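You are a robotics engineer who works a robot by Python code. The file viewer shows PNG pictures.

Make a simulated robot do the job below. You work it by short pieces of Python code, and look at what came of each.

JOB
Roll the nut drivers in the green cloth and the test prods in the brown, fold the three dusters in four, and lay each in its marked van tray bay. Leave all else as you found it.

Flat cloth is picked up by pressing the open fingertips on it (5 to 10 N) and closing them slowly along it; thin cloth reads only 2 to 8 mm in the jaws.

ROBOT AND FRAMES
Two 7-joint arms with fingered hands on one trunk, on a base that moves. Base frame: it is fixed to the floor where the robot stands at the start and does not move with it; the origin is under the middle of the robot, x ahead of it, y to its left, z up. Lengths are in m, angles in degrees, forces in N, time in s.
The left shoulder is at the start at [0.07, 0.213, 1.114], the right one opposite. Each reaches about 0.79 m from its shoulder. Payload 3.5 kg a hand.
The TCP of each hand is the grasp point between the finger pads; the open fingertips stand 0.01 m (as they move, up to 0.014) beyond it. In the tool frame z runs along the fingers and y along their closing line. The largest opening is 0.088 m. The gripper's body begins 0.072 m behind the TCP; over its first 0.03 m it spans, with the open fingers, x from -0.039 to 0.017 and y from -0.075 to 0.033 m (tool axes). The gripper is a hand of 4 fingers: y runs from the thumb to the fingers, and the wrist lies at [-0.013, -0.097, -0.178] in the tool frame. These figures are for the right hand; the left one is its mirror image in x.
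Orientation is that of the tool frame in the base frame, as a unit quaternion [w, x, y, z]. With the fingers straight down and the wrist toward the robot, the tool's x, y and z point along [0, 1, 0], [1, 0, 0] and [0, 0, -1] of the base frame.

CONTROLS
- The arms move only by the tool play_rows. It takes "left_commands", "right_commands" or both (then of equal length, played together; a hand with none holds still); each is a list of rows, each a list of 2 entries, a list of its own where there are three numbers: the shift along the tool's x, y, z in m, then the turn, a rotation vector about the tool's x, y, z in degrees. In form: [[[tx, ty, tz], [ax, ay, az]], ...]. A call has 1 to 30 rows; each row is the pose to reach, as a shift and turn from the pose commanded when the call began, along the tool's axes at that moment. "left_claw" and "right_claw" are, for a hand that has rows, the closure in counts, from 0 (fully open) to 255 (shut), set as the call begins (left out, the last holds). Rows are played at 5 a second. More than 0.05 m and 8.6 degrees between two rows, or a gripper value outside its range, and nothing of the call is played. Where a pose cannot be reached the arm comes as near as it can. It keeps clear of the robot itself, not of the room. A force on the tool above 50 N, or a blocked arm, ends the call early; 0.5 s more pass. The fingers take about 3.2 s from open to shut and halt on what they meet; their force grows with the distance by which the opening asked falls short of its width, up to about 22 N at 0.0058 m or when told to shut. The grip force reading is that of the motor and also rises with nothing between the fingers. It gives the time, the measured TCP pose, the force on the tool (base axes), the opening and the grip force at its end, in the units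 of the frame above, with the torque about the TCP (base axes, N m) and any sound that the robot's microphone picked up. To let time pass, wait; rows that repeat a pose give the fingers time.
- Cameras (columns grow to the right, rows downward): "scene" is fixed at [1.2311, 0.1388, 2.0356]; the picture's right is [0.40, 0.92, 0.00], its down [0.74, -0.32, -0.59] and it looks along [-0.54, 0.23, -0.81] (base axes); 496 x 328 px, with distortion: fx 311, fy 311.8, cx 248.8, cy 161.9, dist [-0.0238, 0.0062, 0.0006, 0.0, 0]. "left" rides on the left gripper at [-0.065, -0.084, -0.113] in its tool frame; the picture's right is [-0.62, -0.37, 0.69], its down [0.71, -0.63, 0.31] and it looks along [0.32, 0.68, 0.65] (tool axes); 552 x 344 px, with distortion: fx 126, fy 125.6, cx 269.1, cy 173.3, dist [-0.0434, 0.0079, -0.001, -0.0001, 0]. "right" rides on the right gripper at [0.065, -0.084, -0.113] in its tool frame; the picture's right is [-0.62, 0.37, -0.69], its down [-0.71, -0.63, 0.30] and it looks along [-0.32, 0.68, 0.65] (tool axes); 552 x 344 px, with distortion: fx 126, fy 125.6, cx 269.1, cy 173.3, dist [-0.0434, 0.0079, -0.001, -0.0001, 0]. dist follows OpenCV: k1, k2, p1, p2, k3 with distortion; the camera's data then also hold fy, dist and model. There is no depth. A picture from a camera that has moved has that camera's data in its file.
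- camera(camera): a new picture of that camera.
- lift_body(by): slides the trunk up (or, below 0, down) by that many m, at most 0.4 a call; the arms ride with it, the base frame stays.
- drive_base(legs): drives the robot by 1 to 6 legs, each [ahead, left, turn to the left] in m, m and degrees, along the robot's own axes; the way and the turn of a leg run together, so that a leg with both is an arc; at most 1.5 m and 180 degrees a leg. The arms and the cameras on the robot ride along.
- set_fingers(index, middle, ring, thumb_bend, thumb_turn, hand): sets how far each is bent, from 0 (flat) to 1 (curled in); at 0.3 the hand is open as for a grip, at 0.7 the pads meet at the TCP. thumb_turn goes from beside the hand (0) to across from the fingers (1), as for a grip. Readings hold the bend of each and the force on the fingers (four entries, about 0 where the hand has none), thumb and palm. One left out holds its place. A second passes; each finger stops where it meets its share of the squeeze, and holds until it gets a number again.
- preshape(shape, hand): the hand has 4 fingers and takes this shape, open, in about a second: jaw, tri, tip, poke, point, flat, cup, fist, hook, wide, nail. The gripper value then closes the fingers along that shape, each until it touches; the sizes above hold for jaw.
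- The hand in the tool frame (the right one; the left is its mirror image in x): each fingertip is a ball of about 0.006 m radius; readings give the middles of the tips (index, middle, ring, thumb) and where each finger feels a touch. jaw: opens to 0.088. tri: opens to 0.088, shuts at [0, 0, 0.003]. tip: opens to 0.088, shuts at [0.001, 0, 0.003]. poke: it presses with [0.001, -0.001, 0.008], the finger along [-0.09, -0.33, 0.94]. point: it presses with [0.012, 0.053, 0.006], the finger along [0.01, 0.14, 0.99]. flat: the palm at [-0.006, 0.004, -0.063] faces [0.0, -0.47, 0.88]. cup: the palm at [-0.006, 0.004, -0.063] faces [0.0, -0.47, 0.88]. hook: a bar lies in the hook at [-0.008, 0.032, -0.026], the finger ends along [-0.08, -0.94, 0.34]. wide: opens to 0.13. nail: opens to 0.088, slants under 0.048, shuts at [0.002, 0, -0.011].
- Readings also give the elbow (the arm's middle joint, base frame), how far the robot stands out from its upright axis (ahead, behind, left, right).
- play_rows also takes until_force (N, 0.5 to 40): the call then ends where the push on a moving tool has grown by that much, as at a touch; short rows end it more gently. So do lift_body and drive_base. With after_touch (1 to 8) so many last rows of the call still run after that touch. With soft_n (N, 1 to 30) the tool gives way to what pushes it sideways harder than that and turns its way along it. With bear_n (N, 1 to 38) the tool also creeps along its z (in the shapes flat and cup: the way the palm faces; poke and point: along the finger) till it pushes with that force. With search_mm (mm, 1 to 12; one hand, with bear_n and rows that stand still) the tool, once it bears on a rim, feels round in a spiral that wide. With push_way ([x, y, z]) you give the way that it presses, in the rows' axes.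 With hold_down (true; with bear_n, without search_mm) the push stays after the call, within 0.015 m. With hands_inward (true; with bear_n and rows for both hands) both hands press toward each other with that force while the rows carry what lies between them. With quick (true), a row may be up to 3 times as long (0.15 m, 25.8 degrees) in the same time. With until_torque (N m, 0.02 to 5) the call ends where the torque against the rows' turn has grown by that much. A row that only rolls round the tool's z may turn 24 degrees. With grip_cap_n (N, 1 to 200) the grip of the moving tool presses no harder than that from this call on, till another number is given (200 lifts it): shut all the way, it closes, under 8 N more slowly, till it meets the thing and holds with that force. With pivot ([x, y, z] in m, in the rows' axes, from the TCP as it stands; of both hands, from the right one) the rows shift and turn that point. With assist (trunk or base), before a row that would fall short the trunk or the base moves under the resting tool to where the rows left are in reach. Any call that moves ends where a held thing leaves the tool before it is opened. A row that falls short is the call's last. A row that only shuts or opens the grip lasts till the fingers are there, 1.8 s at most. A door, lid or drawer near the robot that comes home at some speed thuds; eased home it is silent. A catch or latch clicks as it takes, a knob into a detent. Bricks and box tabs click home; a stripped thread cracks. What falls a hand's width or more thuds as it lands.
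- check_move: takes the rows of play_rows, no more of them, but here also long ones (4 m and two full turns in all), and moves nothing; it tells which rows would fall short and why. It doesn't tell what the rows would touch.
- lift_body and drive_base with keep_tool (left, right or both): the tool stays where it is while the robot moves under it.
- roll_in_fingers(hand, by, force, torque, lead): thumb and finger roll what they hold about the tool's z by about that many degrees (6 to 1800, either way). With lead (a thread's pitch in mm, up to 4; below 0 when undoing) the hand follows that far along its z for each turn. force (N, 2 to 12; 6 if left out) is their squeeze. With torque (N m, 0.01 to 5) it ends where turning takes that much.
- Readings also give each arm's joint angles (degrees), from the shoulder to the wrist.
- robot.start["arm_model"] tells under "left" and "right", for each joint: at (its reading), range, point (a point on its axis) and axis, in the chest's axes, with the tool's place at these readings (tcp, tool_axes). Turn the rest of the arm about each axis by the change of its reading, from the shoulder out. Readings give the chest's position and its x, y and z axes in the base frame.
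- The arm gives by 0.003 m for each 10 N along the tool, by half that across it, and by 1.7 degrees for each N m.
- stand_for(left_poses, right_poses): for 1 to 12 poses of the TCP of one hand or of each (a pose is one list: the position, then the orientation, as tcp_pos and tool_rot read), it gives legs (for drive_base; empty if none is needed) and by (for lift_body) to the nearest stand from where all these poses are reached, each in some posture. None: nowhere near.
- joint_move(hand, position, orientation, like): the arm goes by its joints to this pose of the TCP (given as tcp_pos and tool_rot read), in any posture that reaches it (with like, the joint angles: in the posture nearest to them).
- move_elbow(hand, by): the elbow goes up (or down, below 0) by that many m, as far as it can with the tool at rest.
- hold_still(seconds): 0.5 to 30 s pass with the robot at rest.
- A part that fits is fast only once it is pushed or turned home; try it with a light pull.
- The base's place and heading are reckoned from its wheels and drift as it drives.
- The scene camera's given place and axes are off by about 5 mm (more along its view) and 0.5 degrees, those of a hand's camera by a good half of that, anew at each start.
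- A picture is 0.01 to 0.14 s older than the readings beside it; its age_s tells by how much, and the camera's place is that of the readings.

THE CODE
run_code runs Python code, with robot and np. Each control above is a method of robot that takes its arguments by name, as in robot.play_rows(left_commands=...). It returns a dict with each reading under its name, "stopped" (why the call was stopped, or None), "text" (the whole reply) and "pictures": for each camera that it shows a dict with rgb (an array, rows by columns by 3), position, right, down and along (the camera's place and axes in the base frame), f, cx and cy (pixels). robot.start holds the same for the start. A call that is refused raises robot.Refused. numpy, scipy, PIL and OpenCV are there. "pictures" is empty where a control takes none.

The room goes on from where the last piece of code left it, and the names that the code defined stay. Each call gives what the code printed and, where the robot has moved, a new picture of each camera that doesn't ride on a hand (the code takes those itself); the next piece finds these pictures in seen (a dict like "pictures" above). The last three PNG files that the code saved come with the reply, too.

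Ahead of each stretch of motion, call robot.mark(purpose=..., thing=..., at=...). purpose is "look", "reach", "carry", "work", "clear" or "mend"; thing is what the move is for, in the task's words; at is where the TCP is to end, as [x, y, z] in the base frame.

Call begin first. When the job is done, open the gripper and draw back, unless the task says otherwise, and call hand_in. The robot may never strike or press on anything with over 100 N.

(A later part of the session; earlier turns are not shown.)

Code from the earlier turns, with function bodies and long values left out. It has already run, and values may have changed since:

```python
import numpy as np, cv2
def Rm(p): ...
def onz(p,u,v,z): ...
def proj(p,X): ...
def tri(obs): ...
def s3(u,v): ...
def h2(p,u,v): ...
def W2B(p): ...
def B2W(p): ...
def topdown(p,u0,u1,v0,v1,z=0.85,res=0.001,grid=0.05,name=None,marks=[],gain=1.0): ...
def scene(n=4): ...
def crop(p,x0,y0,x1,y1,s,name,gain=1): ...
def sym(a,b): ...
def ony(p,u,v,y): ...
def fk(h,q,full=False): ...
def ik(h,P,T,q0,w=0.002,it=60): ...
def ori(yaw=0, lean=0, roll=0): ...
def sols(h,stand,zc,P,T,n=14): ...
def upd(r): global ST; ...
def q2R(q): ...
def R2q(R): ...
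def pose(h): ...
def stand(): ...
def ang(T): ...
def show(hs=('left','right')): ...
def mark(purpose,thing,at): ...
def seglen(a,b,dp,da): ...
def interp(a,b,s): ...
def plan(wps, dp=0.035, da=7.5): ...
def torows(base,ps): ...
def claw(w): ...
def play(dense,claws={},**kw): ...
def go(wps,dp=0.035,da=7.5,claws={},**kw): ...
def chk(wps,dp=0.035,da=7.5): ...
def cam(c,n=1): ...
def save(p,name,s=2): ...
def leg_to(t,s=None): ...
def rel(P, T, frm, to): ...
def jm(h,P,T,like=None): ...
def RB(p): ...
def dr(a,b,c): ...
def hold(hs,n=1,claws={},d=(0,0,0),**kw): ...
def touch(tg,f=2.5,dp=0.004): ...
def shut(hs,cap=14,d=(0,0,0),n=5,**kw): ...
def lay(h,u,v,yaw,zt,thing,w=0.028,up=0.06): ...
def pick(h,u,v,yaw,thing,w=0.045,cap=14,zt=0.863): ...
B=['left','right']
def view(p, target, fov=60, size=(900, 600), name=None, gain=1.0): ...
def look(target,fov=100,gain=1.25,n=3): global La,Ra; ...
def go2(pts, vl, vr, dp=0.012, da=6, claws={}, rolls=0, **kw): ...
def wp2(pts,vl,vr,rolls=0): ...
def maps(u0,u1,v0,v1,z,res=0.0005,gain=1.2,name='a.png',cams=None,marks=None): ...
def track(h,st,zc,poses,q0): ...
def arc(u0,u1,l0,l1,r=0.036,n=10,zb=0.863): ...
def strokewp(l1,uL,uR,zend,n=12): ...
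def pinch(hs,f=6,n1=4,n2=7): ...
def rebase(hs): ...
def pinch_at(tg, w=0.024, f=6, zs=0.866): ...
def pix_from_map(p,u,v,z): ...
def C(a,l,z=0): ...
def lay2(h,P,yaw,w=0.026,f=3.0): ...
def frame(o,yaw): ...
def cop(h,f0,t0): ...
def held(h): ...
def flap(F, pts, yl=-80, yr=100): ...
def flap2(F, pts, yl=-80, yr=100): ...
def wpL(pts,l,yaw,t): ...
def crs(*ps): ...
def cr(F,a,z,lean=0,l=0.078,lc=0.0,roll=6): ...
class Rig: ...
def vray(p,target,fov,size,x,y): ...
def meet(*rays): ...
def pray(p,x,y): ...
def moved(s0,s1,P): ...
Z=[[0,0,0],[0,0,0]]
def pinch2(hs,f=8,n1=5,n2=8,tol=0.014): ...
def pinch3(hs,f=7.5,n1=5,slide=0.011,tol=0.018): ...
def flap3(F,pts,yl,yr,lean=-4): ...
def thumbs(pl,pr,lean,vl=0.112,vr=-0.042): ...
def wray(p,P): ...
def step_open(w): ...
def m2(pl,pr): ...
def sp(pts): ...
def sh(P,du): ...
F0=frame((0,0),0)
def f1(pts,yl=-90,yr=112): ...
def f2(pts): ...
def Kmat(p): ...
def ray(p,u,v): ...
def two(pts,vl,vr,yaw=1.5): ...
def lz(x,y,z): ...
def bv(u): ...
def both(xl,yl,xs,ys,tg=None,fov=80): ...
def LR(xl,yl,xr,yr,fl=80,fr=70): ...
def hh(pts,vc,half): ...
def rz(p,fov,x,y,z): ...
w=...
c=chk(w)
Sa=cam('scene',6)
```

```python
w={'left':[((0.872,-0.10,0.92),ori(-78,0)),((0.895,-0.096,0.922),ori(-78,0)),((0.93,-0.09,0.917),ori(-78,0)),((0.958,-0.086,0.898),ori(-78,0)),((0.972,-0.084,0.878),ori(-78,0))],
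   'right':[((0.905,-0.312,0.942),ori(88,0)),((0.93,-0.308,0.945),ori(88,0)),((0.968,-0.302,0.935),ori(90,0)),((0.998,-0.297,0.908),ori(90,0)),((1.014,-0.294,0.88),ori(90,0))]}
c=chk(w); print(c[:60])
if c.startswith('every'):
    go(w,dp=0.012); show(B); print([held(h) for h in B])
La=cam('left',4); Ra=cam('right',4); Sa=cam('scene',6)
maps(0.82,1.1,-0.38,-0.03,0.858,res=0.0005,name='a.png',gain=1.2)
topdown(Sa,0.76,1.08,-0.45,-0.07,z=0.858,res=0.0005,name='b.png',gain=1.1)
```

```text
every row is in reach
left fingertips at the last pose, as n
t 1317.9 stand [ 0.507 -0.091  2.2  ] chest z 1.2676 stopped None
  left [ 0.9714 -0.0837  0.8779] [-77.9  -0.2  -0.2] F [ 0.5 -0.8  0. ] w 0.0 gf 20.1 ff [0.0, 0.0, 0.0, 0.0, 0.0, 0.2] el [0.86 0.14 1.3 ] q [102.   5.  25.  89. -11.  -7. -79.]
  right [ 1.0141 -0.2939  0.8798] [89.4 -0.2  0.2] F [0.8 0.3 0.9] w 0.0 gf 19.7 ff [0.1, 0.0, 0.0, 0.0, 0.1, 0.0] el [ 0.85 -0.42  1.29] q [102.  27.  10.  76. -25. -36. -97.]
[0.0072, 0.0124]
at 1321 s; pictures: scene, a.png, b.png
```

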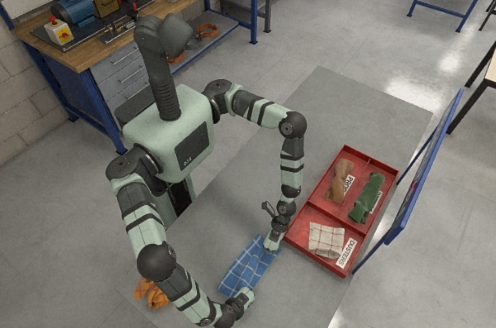

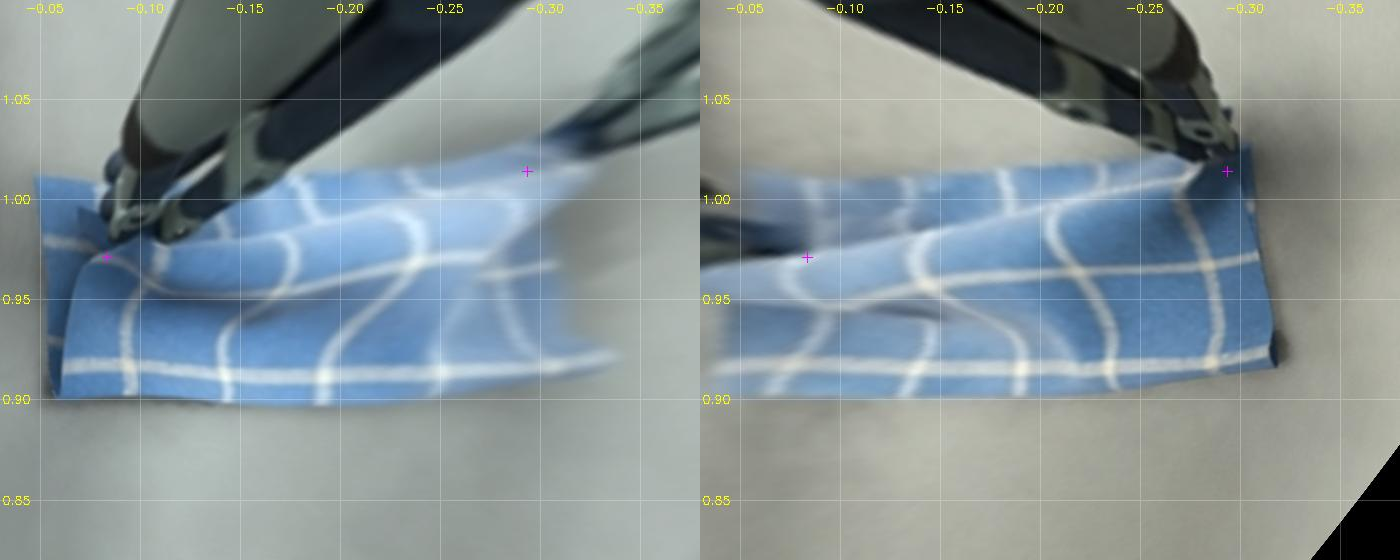

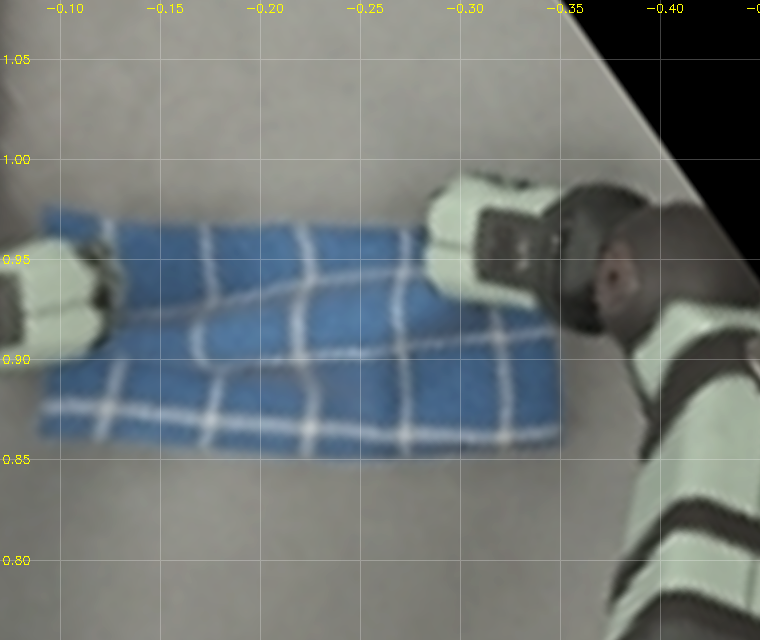

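```python
mark('mend','blue duster',(0.965,-0.192,0.878))
w={'left':[((0.945,-0.088,0.905),ori(-78,0)),((0.905,-0.094,0.918),ori(-78,0)),((0.862,-0.098,0.903),ori(-78,0)),((0.885,-0.095,0.907),ori(-78,0)),((0.918,-0.09,0.898),ori(-78,0)),((0.937,-0.087,0.878),ori(-78,0))],
   'right':[((0.99,-0.298,0.912),ori(90,0)),((0.945,-0.305,0.936),ori(88,0)),((0.897,-0.31,0.93),ori(88,0)),((0.93,-0.305,0.932),ori(88,0)),((0.972,-0.299,0.912),ori(90,0)),((0.993,-0.295,0.88),ori(90,0))]}
c=chk(w); print(c[:60])
if c.startswith('every'):
    go(w,dp=0.014); show(B); print([held(h) for h in B])
La=cam('left',4); Ra=cam('right',4); Sa=cam('scene',6)
maps(0.82,1.1,-0.38,-0.03,0.858,res=0.0005,name='a.png',gain=1.2)
topdown(Sa,0.76,1.08,-0.45,-0.07,z=0.858,res=0.0005,name='b.png',gain=1.1)
```

```text
every row is in reach
left fingertips at the last pose, as n
t 1326.0 stand [ 0.507 -0.091  2.2  ] chest z 1.2673 stopped None
  left [ 0.9375 -0.0875  0.878 ] [-77.9  -0.1  -0. ] F [ 0.5 -1.3  0.2] w 0.0 gf 20.2 ff [0.0, 0.1, 0.0, 0.0, 0.0, 0.1] el [0.86 0.15 1.31] q [103.   5.  26.  98. -11.  -0. -80.]
  right [ 0.9924 -0.2957  0.8798] [90.2  0.3 -0. ] F [-0.2  1.2  0.7] w 0.0 gf 20.1 ff [0.0, 0.0, 0.0, 0.1, 0.1, 0.0] el [ 0.85 -0.43  1.31] q [ 104.   27.    7.   83.  -24.  -32. -101.]
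[0.0072, 0.0124]
at 1326 s; pictures: scene, a.png, b.png
```

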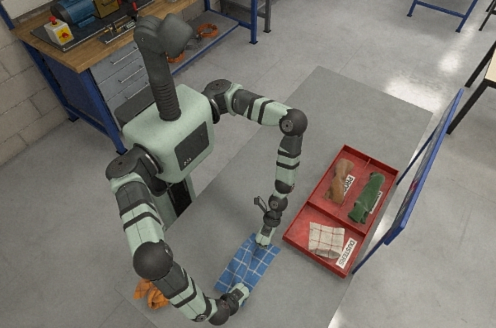

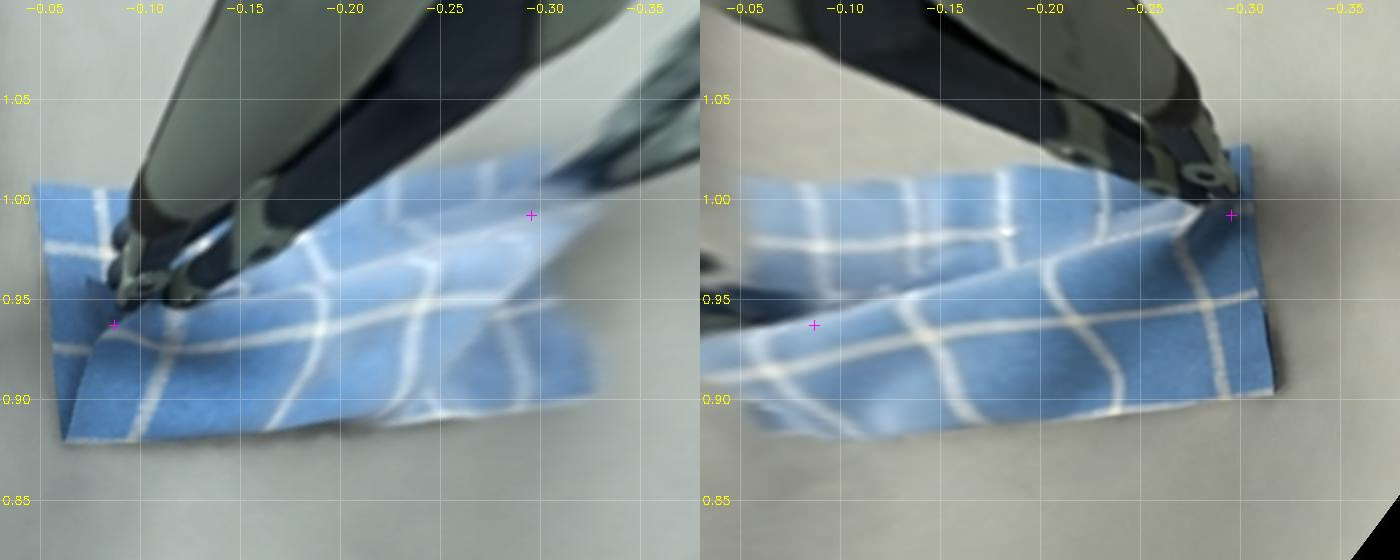

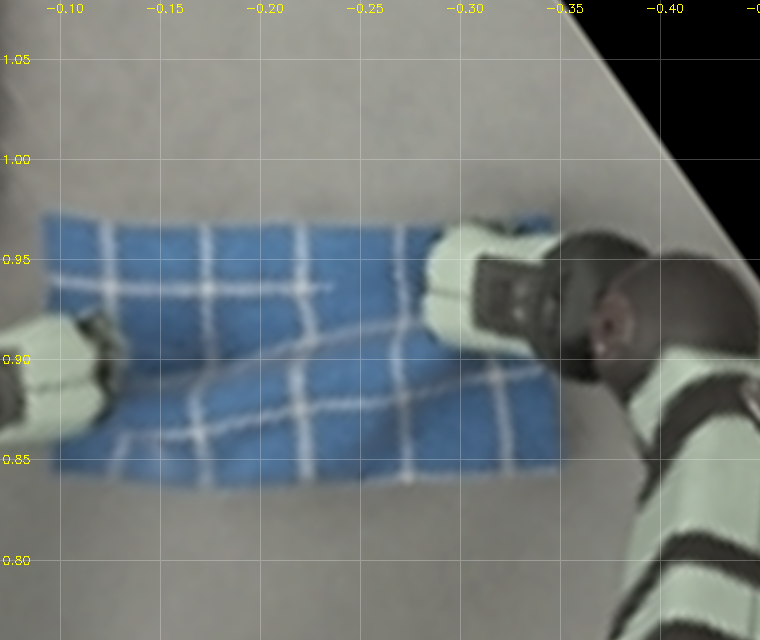

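```python
mark('clear','blue duster',(0.97,-0.192,0.94))
hold(B,4,claws={h:claw(0.03) for h in B})
w={'left':[((0.938,-0.085,0.905),ori(-78,0)),((0.945,-0.085,0.94),ori(-80,0))],'right':[((0.993,-0.298,0.905),ori(90,0)),((0.985,-0.33,0.95),ori(80,0))]}
go(w,dp=0.014); show(B)
La=cam('left',4); Ra=cam('right',4); Sa=cam('scene',6)
maps(0.82,1.1,-0.38,-0.03,0.859,res=0.0005,name='a.png',gain=1.2)
topdown(Sa,0.76,1.08,-0.45,-0.07,z=0.858,res=0.0005,name='b.png',gain=1.1)
```

```text
t 1329.6 stand [ 0.507 -0.091  2.2  ] chest z 1.2671 stopped None
  left [ 0.9447 -0.086   0.9391] [-80.1   0.3   0.2] F [0.5 0.4 0.1] w 0.03 gf 0.0 ff [0.0, 0.1, 0.0, 0.0, 0.1, 0.0] el [0.85 0.15 1.36] q [114.   6.  27. 102.  -9.  -6. -77.]
  right [ 0.9851 -0.33    0.9502] [80.4 -0.2  0.3] F [ 0.5 -0.4  0.6] w 0.03 gf 0.0 ff [0.0, 0.0, 0.0, 0.1, 0.0, 0.0] el [ 0.81 -0.46  1.37] q [121.  33.   1.  95. -22. -31. -96.]
at 1330 s; pictures: scene, a.png, b.png
```

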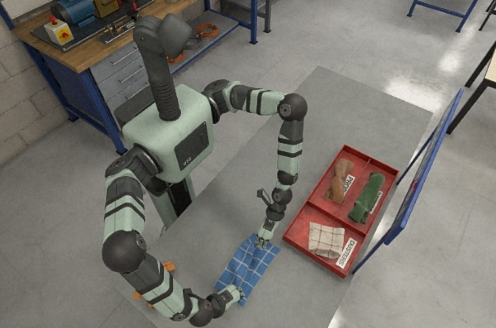

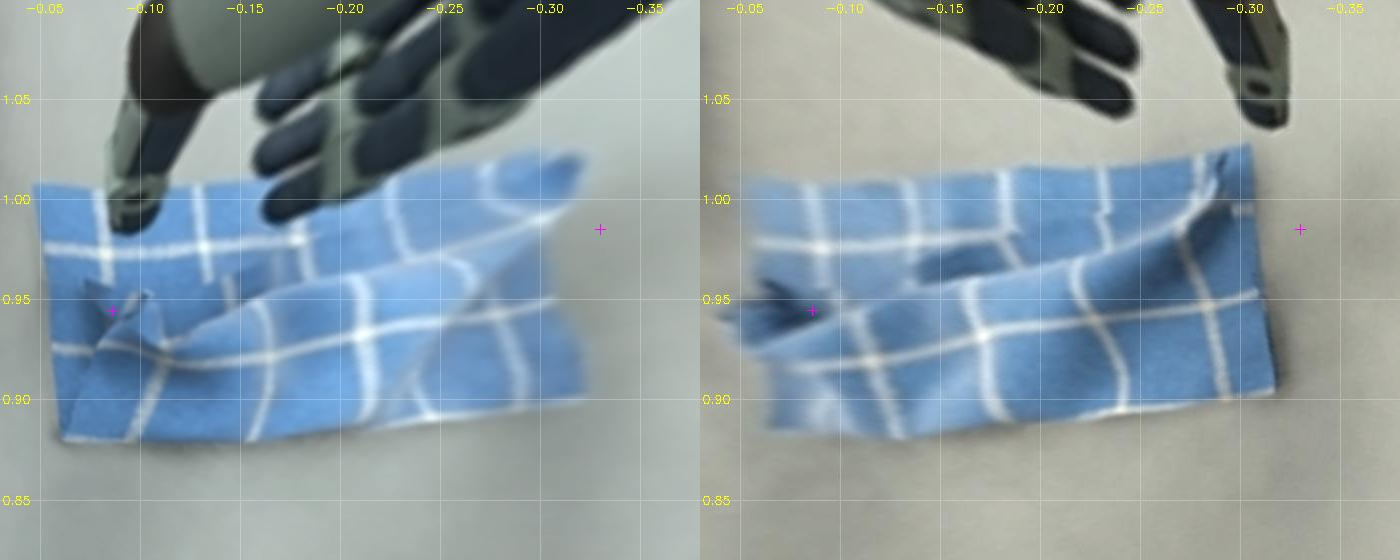

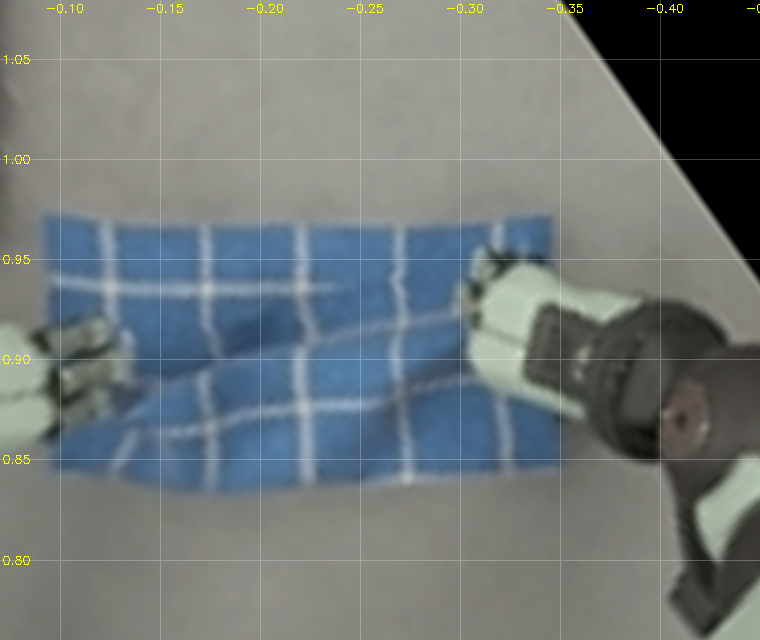

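```python
mark('mend','blue duster',(0.895,-0.19,0.866))
w={'left':[((0.92,-0.088,0.94),ori(-40,0)),((0.886,-0.09,0.915),ori(5,0.6))],'right':[((0.95,-0.32,0.945),ori(45,0)),((0.905,-0.289,0.916),ori(5,0))]}
c=chk(w); print(c[:300])
c2=chk({'left':w['left']+[((0.886,-0.09,0.865),ori(5,0.6))],'right':w['right']+[((0.905,-0.289,0.866),ori(5,0))]}); print(c2[:300])
if c.startswith('every') and c2.startswith('every'):
    go(w,dp=0.025,claws={h:claw(0.027) for h in B}); show(B)
La=cam('left',6); Ra=cam('right',6)
maps(0.82,1.06,-0.35,-0.03,0.861,res=0.0005,name='a.png',gain=1.2)
view(La,(0.9,-0.22,0.865),fov=70,name='b.png',gain=1.2); view(Ra,(0.9,-0.15,0.865),fov=70,name='c.png',gain=1.2)
```

```text
every row is in reach
left fingertips at the last pose, as now bent (base frame): [[0.824, 0.392, 0.911], [0.815, 0.404, 0.912], [0.807, 0.415, 0.915], [0.786, 0.371, 0.914]]
right fingertips at the last pose, as now bent (base frame): [[0.937, 0.24, 0.912], [0.946, 0.229, 0.913], [0.954, 0.216, 0.9
every row is in reach
left fingertips at the last pose, as now bent (base frame): [[0.824, 0.392, 0.861], [0.815, 0.404, 0.862], [0.807, 0.415, 0.865], [0.786, 0.371, 0.864]]
right fingertips at the last pose, as now bent (base frame): [[0.937, 0.24, 0.862], [0.946, 0.229, 0.863], [0.954, 0.216, 0.8
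t 1332.6 stand [ 0.507 -0.091  2.2  ] chest z 1.2672 stopped None
  left [ 0.8868 -0.0893  0.9163] [5.1 0.6 0.1] F [0.3 0.2 0. ] w 0.0281 gf 0.0 ff [0.0, 0.0, 0.1, 0.0, 0.0, 0.1] el [0.85 0.03 1.31] q [104. -15.  52. 115.  72.  32.  45.]
  right [ 0.9043 -0.2886  0.9163] [ 4.6  0.  -0.2] F [ 0.9 -0.6  0.7] w 0.0277 gf 0.2 ff [0.1, 0.0, 0.1, 0.0, 0.0, 0.0] el [ 0.84 -0.42  1.36] q [117.  28.  13. 134.  11.  52. -22.]
at 1333 s; pictures: scene, a.png, b.png, c.png
```

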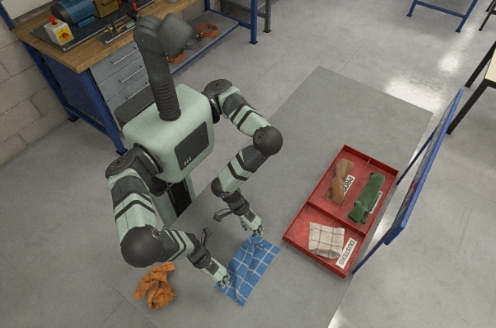

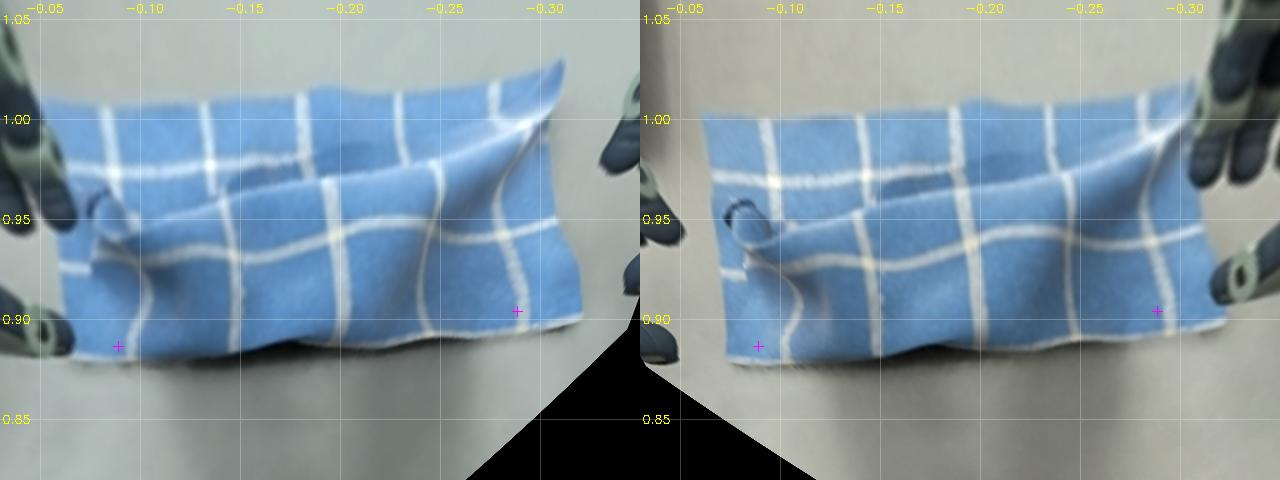

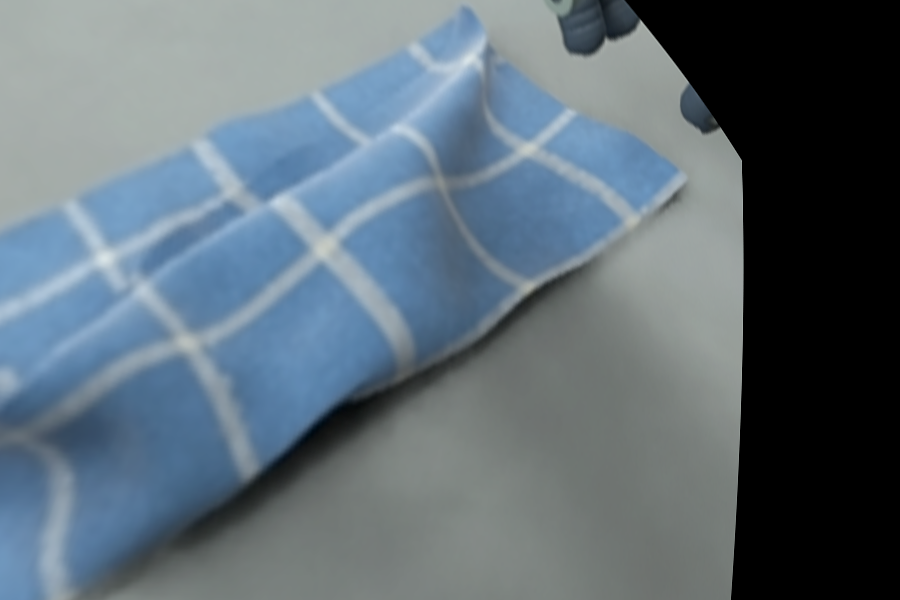

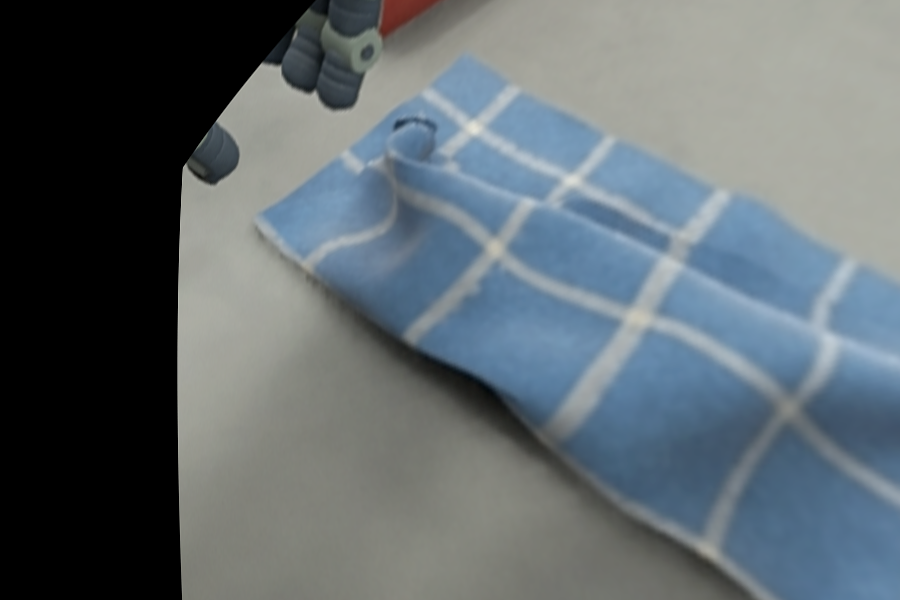

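```python
go({'left':[((0.884,-0.093,0.88),ori(4,0.6)),((0.884,-0.093,0.866),ori(4,0.6))],'right':[((0.898,-0.29,0.881),ori(4,0)),((0.898,-0.29,0.867),ori(4,0))]},dp=0.016); show(B)
upd(robot.play_rows(bear_n=5,left_commands=[Z]*3,right_commands=[Z]*3))
upd(robot.play_rows(bear_n=5,grip_cap_n=20,left_commands=[Z]*7,right_commands=[Z]*7,left_claw=255,right_claw=255)); show(B); print([held(h) for h in B])
La=cam('left',4); Ra=cam('right',4)
maps(0.82,1.06,-0.35,-0.03,0.861,res=0.0005,name='a.png',gain=1.2)
view(La,pose('right')[0],fov=40,name='b.png',gain=1.2); view(Ra,pose('left')[0],fov=40,name='c.png',gain=1.2)
```

```text
t 1334.0 stand [ 0.507 -0.091  2.2  ] chest z 1.267 stopped None
  left [ 0.8835 -0.0929  0.8655] [4.1 0.9 0. ] F [0.4 0.2 0. ] w 0.0281 gf 0.0 ff [0.1, 0.0, 0.0, 0.0, 0.0, 0.0] el [0.85 0.03 1.26] q [ 93. -15.  48. 108.  70.  39.  40.]
  right [ 0.8991 -0.2909  0.8663] [ 4.1 -0.1 -0.4] F [ 0.6 -0.7  1. ] w 0.0277 gf 0.1 ff [0.0, 0.0, 0.1, 0.0, 0.0, 0.0] el [ 0.85 -0.42  1.31] q [106.  27.  12. 128.   2.  56. -29.]
t 1338.5 stand [ 0.507 -0.091  2.2  ] chest z 1.2669 stopped None
  left [ 0.8842 -0.0925  0.8621] [4.1 0.7 0.1] F [0.7 0.2 4.6] w 0.0 gf 20.1 ff [0.0, 0.0, 0.0, 0.1, 0.0, 0.0] el [0.85 0.03 1.26] q [ 93. -16.  47. 107.  70.  39.  39.]
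  right [ 0.8995 -0.2907  0.8619] [ 3.9 -0.3 -0.5] F [ 0.9 -0.9  4.8] w 0.0 gf 19.9 ff [0.0, 0.1, 0.0, 0.0, 0.0, 0.0] el [ 0.85 -0.42  1.31] q [105.  27.  12. 127.   2.  56. -30.]
[-0.0024, -0.0006]
at 1339 s; pictures: scene, a.png, b.png, c.png
```

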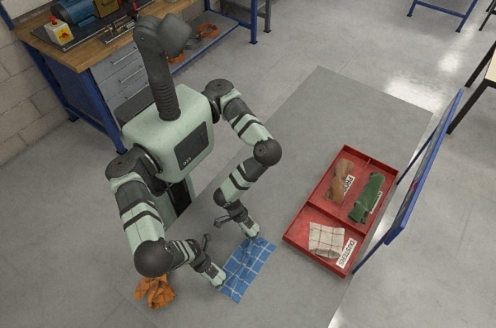

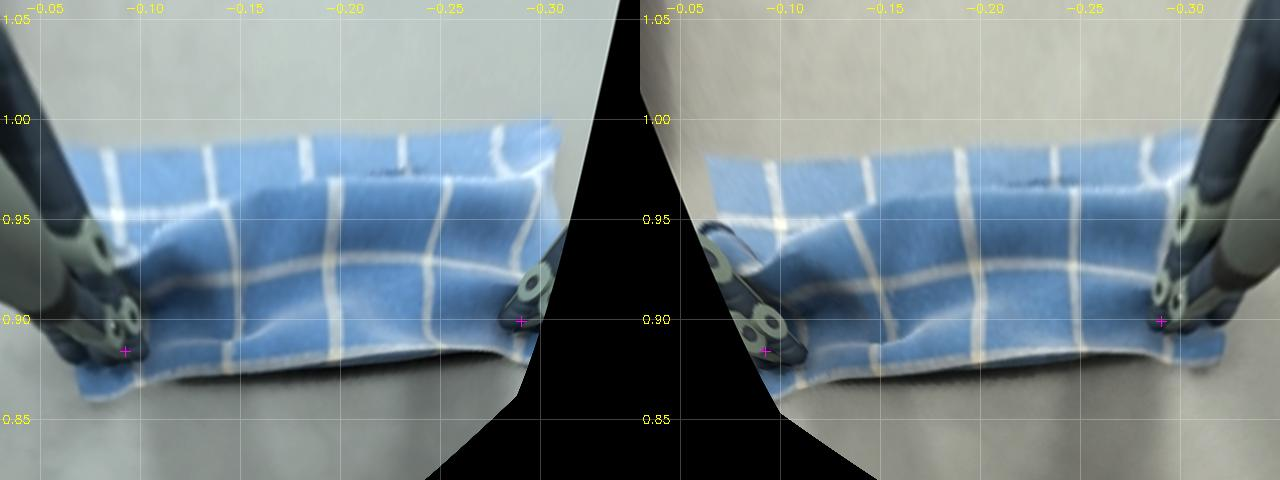

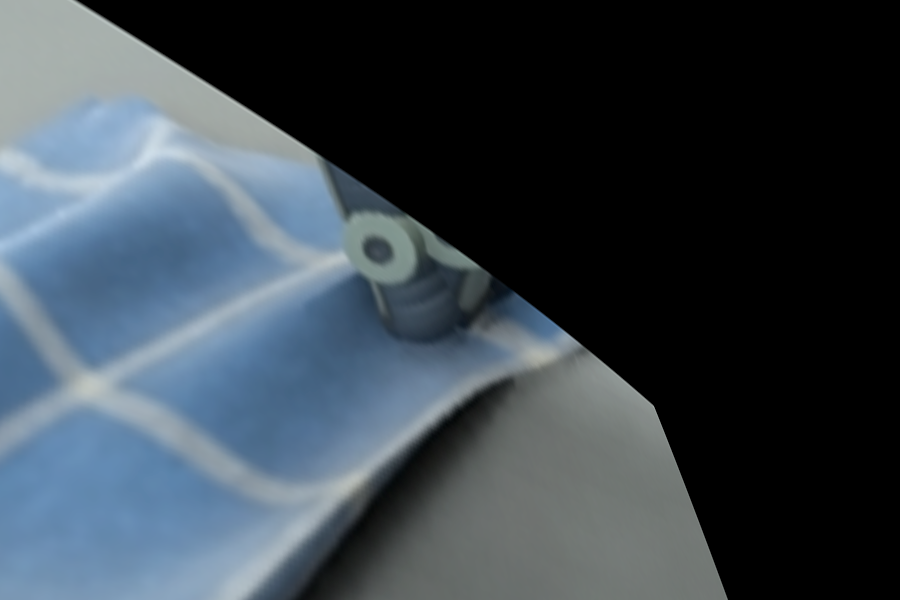

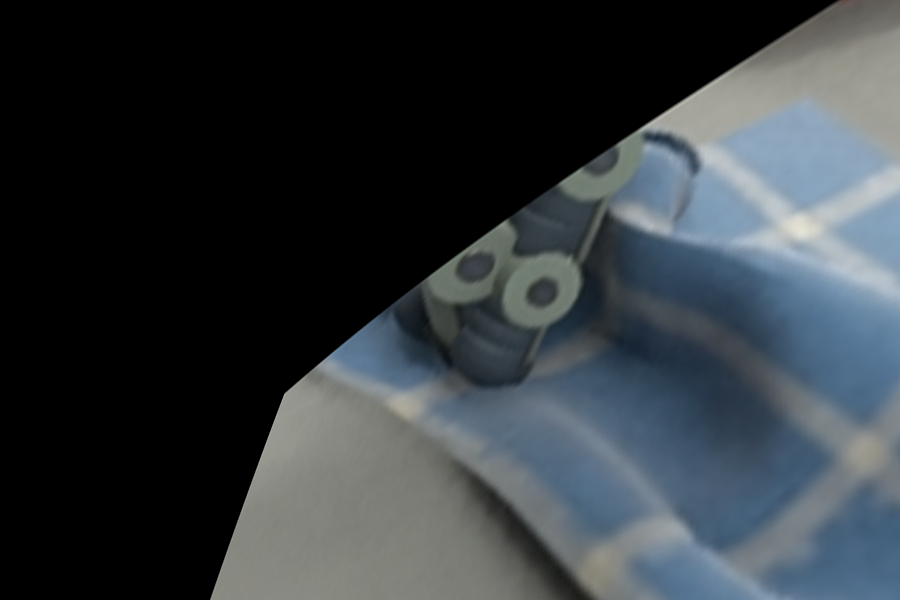

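```python
mark('mend','blue duster',(0.885,-0.193,0.866))
go({h:[(pose(h)[0]+[0,0,0.02],pose(h)[1]),(pose(h)[0]+[0,0,0.05],pose(h)[1])] for h in B},dp=0.016)
w={'left':[((0.882,-0.094,0.925),ori(-40,0)),((0.88,-0.095,0.915),ori(-85,0.3))],'right':[((0.895,-0.292,0.925),ori(48,0)),((0.892,-0.292,0.916),ori(93,0))]}
c=chk(w); print(c[:300])
if c.startswith('every'):
    go(w,dp=0.025,claws={h:claw(0.034) for h in B}); show(B)
La=cam('left',6); Ra=cam('right',6)
maps(0.80,1.04,-0.35,-0.03,0.860,res=0.0005,name='a.png',gain=1.2)
```

```text
every row is in reach
left fingertips at the last pose, as now bent (base frame): [[0.799, 0.368, 0.91], [0.809, 0.38, 0.912], [0.822, 0.386, 0.913], [0.802, 0.376, 0.913]]
right fingertips at the last pose, as now bent (base frame): [[0.907, 0.214, 0.912], [0.92, 0.219, 0.913], [0.931, 0.229, 0.916
t 1343.2 stand [ 0.507 -0.091  2.2  ] chest z 1.2664 stopped None
  left [ 0.8793 -0.0958  0.9144] [-85.7   0.2  -0.2] F [0.1 0.3 0.2] w 0.0323 gf 0.0 ff [0.0, 0.0, 0.1, 0.0, 0.1, 0.0] el [0.85 0.18 1.33] q [106.  13.  36. 112.   1.   2. -88.]
  right [ 0.8921 -0.2929  0.916 ] [92.7 -0.2  0.3] F [ 0.7 -0.3  0.4] w 0.0356 gf 0.1 ff [0.0, 0.1, 0.0, 0.0, 0.1, 0.0] el [ 0.82 -0.44  1.37] q [ 120.   30.   -3.  112.  -22.  -21. -112.]
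at 1343 s; pictures: scene, a.png
```

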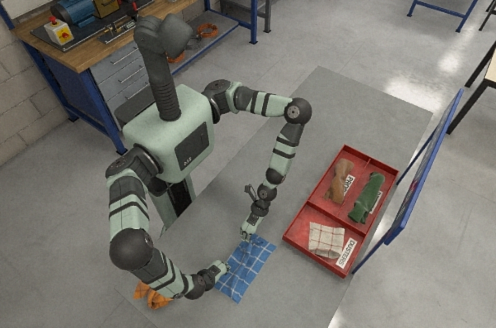

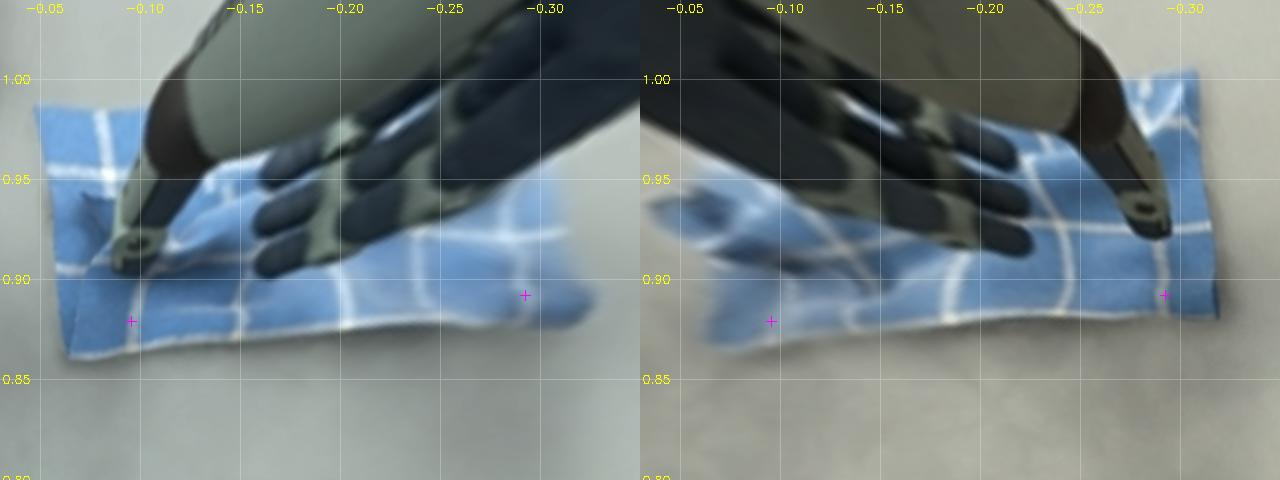

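```python
go({'left':[((0.8775,-0.099,0.885),ori(-83,0.3)),((0.8775,-0.099,0.866),ori(-83,0.3))],'right':[((0.894,-0.286,0.886),ori(91,0)),((0.894,-0.286,0.867),ori(91,0))]},dp=0.016); show(B)
g=pinch3(B,f=8,slide=0); show(B)
La=cam('left',4); Ra=cam('right',4)
maps(0.80,1.04,-0.35,-0.03,0.860,res=0.0005,name='a.png',gain=1.2)
```

```text
t 1344.5 stand [ 0.507 -0.091  2.2  ] chest z 1.2664 stopped None
  left [ 0.8785 -0.099   0.8656] [-82.8   0.2   0.4] F [0.2 0.3 0.1] w 0.0323 gf 0.0 ff [0.1, 0.1, 0.0, 0.1, 0.1, 0.0] el [0.86 0.17 1.28] q [ 98.  10.  34. 107.  -2.   7. -90.]
  right [ 0.8944 -0.2855  0.8663] [91.4 -0.2 -0.2] F [ 0.7 -0.4  0.7] w 0.0356 gf 0.0 ff [0.0, 0.0, 0.0, 0.0, 0.0, 0.0] el [ 0.84 -0.44  1.32] q [ 109.   30.    1.  106.  -24.  -17. -112.]
cop {'left': (array([-0.1, -1. , -8.8]), array([ 0.0044, -0.0262])), 'right': (array([ 0.1, -1.4, -9.1]), array([-0.0009, -0.0056]))}
cop {'left': (array([ 0.1, -1. , -7.9]), array([-0.0007, -0.0042])), 'right': (array([ 0.4, -1.2, -5.5]), array([-0.0006,  0.0086]))}
gap {'left': 0.0123, 'right': 0.0116}
t 1351.1 stand [ 0.507 -0.091  2.2  ] chest z 1.2665 stopped None
  left [ 0.8785 -0.1009  0.8611] [-82.8   0.9   0.3] F [ 0.1 -1.8  8.9] w 0.0033 gf 20.4 ff [0.0, 0.0, 0.0, 0.0, 0.0, 0.0] el [0.86 0.17 1.28] q [ 98.   9.  34. 105.  -1.   7. -89.]
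  right [ 0.8947 -0.2838  0.863 ] [91.4 -0.5 -0.4] F [-0.   0.1  7.5] w 0.005 gf 20.7 ff [0.0, 0.0, 0.1, 0.0, 0.0, 0.0] el [ 0.84 -0.44  1.32] q [ 108.   30.    2.  105.  -24.  -17. -112.]
at 1352 s; pictures: scene, a.png
```

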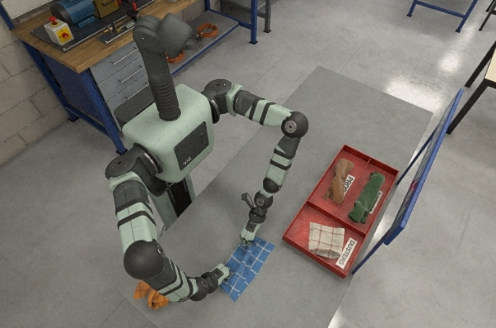

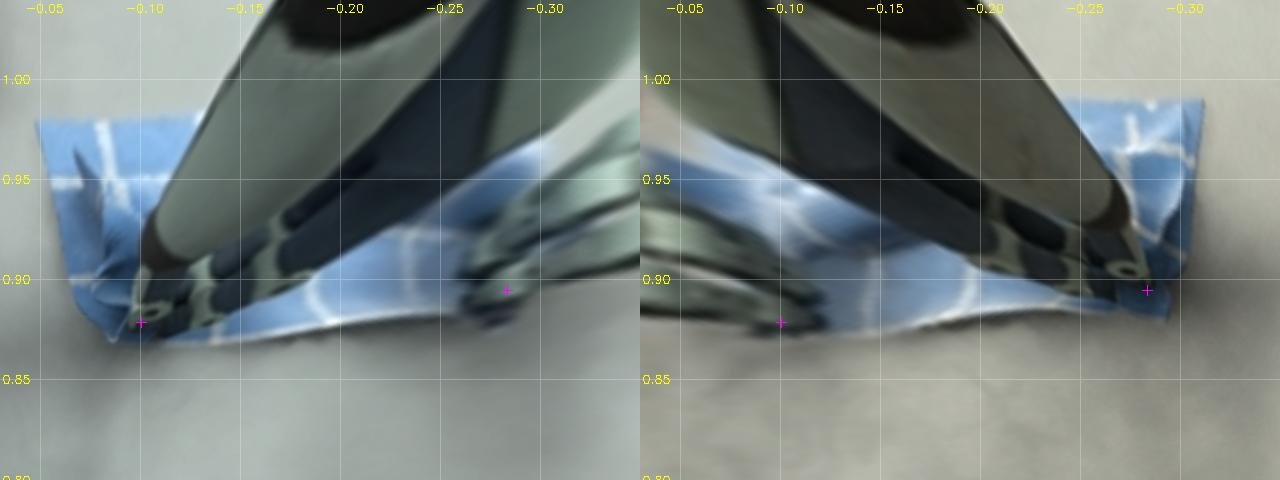

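```python
mark('mend','blue duster',(1.06,-0.21,1.01))
def h2(pts,half=0.091):
    return {'left':[((u-0.005,vc+half,z),F0.tilt(ori(-y+3,0),l)) for u,vc,z,y,l in pts],'right':[((u+0.005,vc-half,z+0.001),F0.tilt(ori(y+3,0),l)) for u,vc,z,y,l in pts]}
w=h2([(0.89,-0.193,0.89,87,0),(0.925,-0.195,0.955,85,-6),(0.975,-0.205,1.005,82,-12),(1.07,-0.22,1.015,78,-20)])
w2=h2([(1.07,-0.22,0.99,78,-20),(1.052,-0.22,0.975,79,-20),(1.015,-0.22,0.955,81,-19),(0.965,-0.22,0.925,83,-17),(0.925,-0.22,0.895,85,-15),(0.90,-0.22,0.874,86,-12)])
c=chk({h:w[h]+w2[h] for h in B}); print(c[:400])
if c.startswith('every'):
    go(w,dp=0.016); show(B); print([held(h) for h in B])
La=cam('left',4); Ra=cam('right',4); Sa=cam('scene',4)
tg=np.array((1.07,-0.22,0.95))
view(La,tg,fov=90,name='a.png',gain=1.3); view(Ra,tg,fov=90,name='b.png',gain=1.3); crop(Sa,220,230,310,328,7,'c.png',1.2)
```

```text
every row is in reach
left fingertips at the last pose, as now bent (base frame): [[0.835, 0.345, 0.866], [0.845, 0.353, 0.869], [0.852, 0.366, 0.873], [0.83, 0.357, 0.867]]
right fingertips at the last pose, as now bent (base frame): [[0.923, 0.212, 0.868], [0.937, 0.22, 0.87], [0.95, 0.222, 0.876], [0.934, 0.205, 0.871]]
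t 1356.6 stand [ 0.507 -0.091  2.2  ] chest z 1.2669 stopped None
  left [ 1.0656 -0.1276  1.0096] [-75.6  -4.7  19.3] F [ 0.5 -1.   0. ] w 0.003 gf 20.0 ff [0.0, 0.1, 0.1, 0.0, 0.0, 0.0] el [0.85 0.15 1.36] q [113.   6.  40.  90.   4.   1. -82.]
  right [ 1.0738 -0.312   1.0131] [ 81.5  -2.6 -19.7] F [0.1 0.8 0.4] w 0.0046 gf 19.7 ff [0.1, 0.1, 0.1, 0.0, 0.1, 0.1] el [ 0.81 -0.45  1.39] q [ 126.   31.    3.   93.  -25.  -21. -100.]
[0.0123, 0.0116]
at 1358 s; pictures: scene, a.png, b.png, c.png
```

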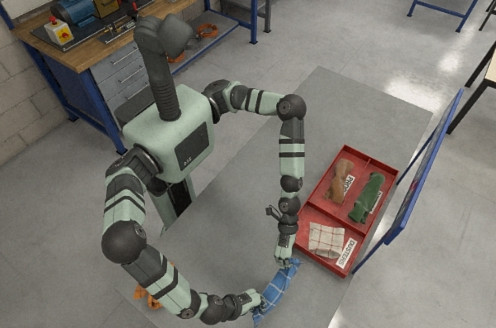

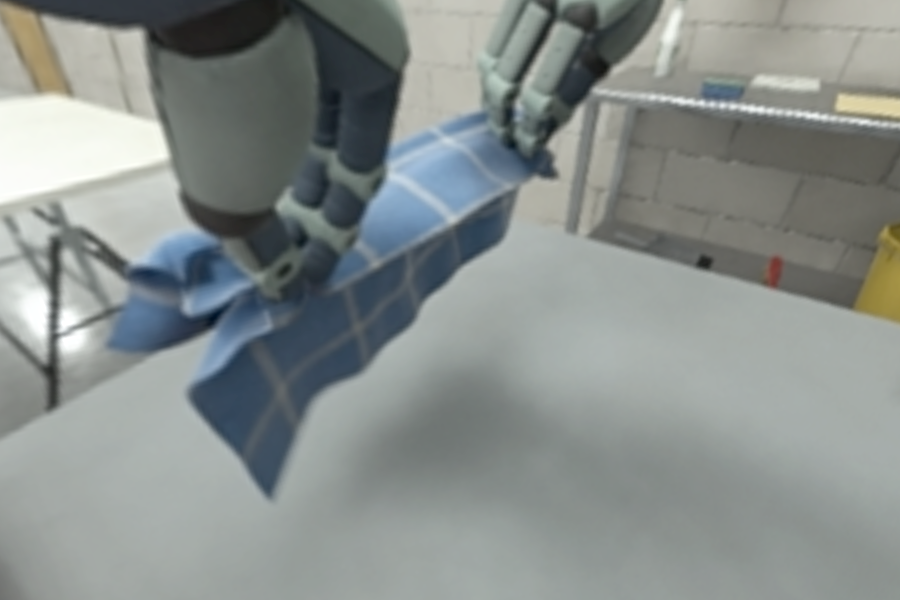

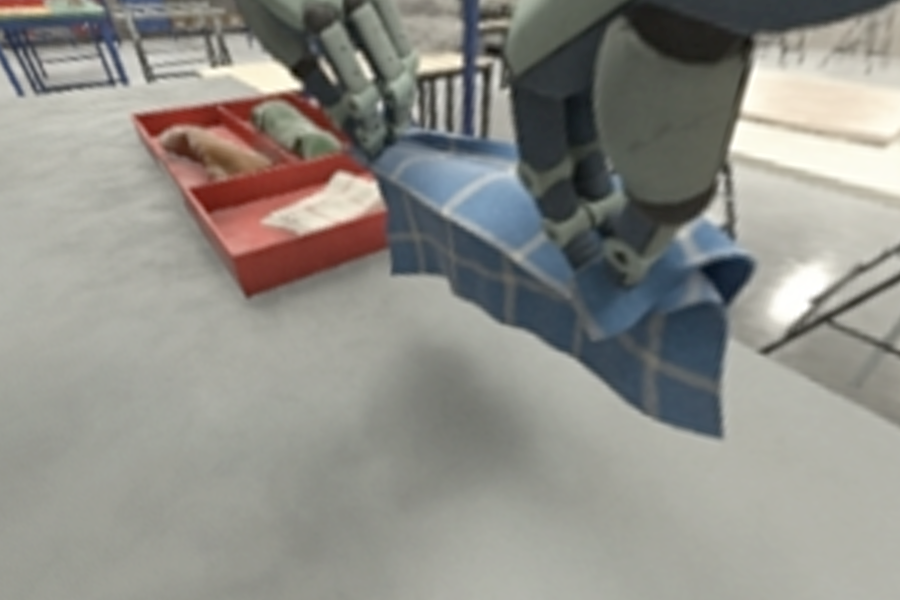

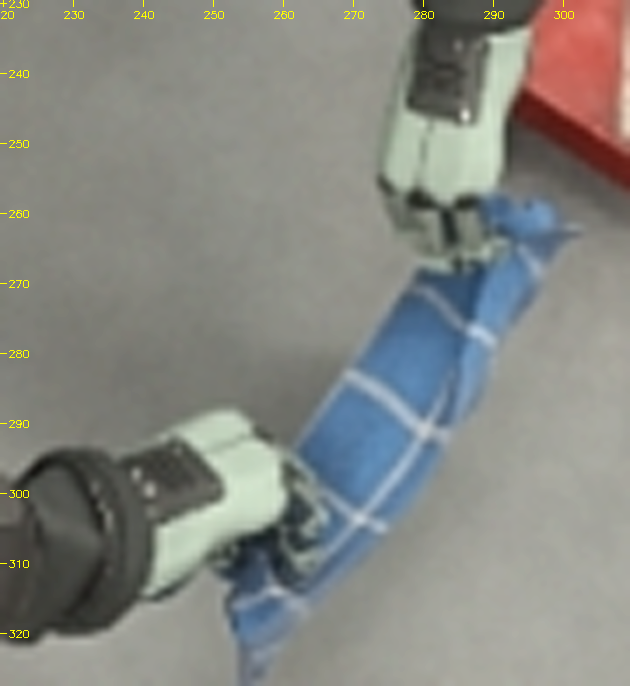

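```python
mark('mend','blue duster',(0.89,-0.22,0.872))
w2=h2([(1.07,-0.22,0.987,78,-18),(1.056,-0.22,0.968,79,-14),(1.035,-0.22,0.945,80,-8),(1.012,-0.22,0.915,82,-3),(0.975,-0.22,0.892,84,0),(0.93,-0.22,0.88,86,0),(0.89,-0.22,0.872,86,0)])
c=chk(w2); print(c[:400])
if c.startswith('every'):
    go(w2,dp=0.013); show(B); print([held(h) for h in B])
La=cam('left',4); Ra=cam('right',4); Sa=cam('scene',6)
maps(0.82,1.06,-0.38,-0.06,0.860,res=0.0005,name='a.png',gain=1.2)
topdown(Sa,0.76,1.08,-0.45,-0.07,z=0.858,res=0.0005,name='b.png',gain=1.1)
```

```text
every row is in reach
left fingertips at the last pose, as now bent (base frame): [[0.827, 0.338, 0.869], [0.836, 0.347, 0.869], [0.844, 0.359, 0.871], [0.822, 0.35, 0.87]]
right fingertips at the last pose, as now bent (base frame): [[0.914, 0.209, 0.87], [0.929, 0.216, 0.869], [0.942, 0.221, 0.872], [0.925, 0.202, 0.872]]
t 1362.3 stand [ 0.507 -0.091  2.2  ] chest z 1.2665 stopped None
  left [ 0.8842 -0.1283  0.8722] [-83.    0.1   0. ] F [0.4 0.  0.1] w 0.003 gf 19.8 ff [0.0, 0.0, 0.0, 0.0, 0.0, 0.1] el [0.86 0.15 1.29] q [ 98.   6.  37. 103.   0.   6. -86.]
  right [ 0.8955 -0.311   0.8732] [88.6  0.1 -0.3] F [ 0.9 -0.4  0.6] w 0.0046 gf 19.8 ff [0.2, 0.1, 0.1, 0.0, 0.0, 0.0] el [ 0.83 -0.45  1.33] q [ 111.   32.   -3.  106.  -26.  -18. -112.]
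[0.0123, 0.0116]
at 1363 s; pictures: scene, a.png, b.png
```

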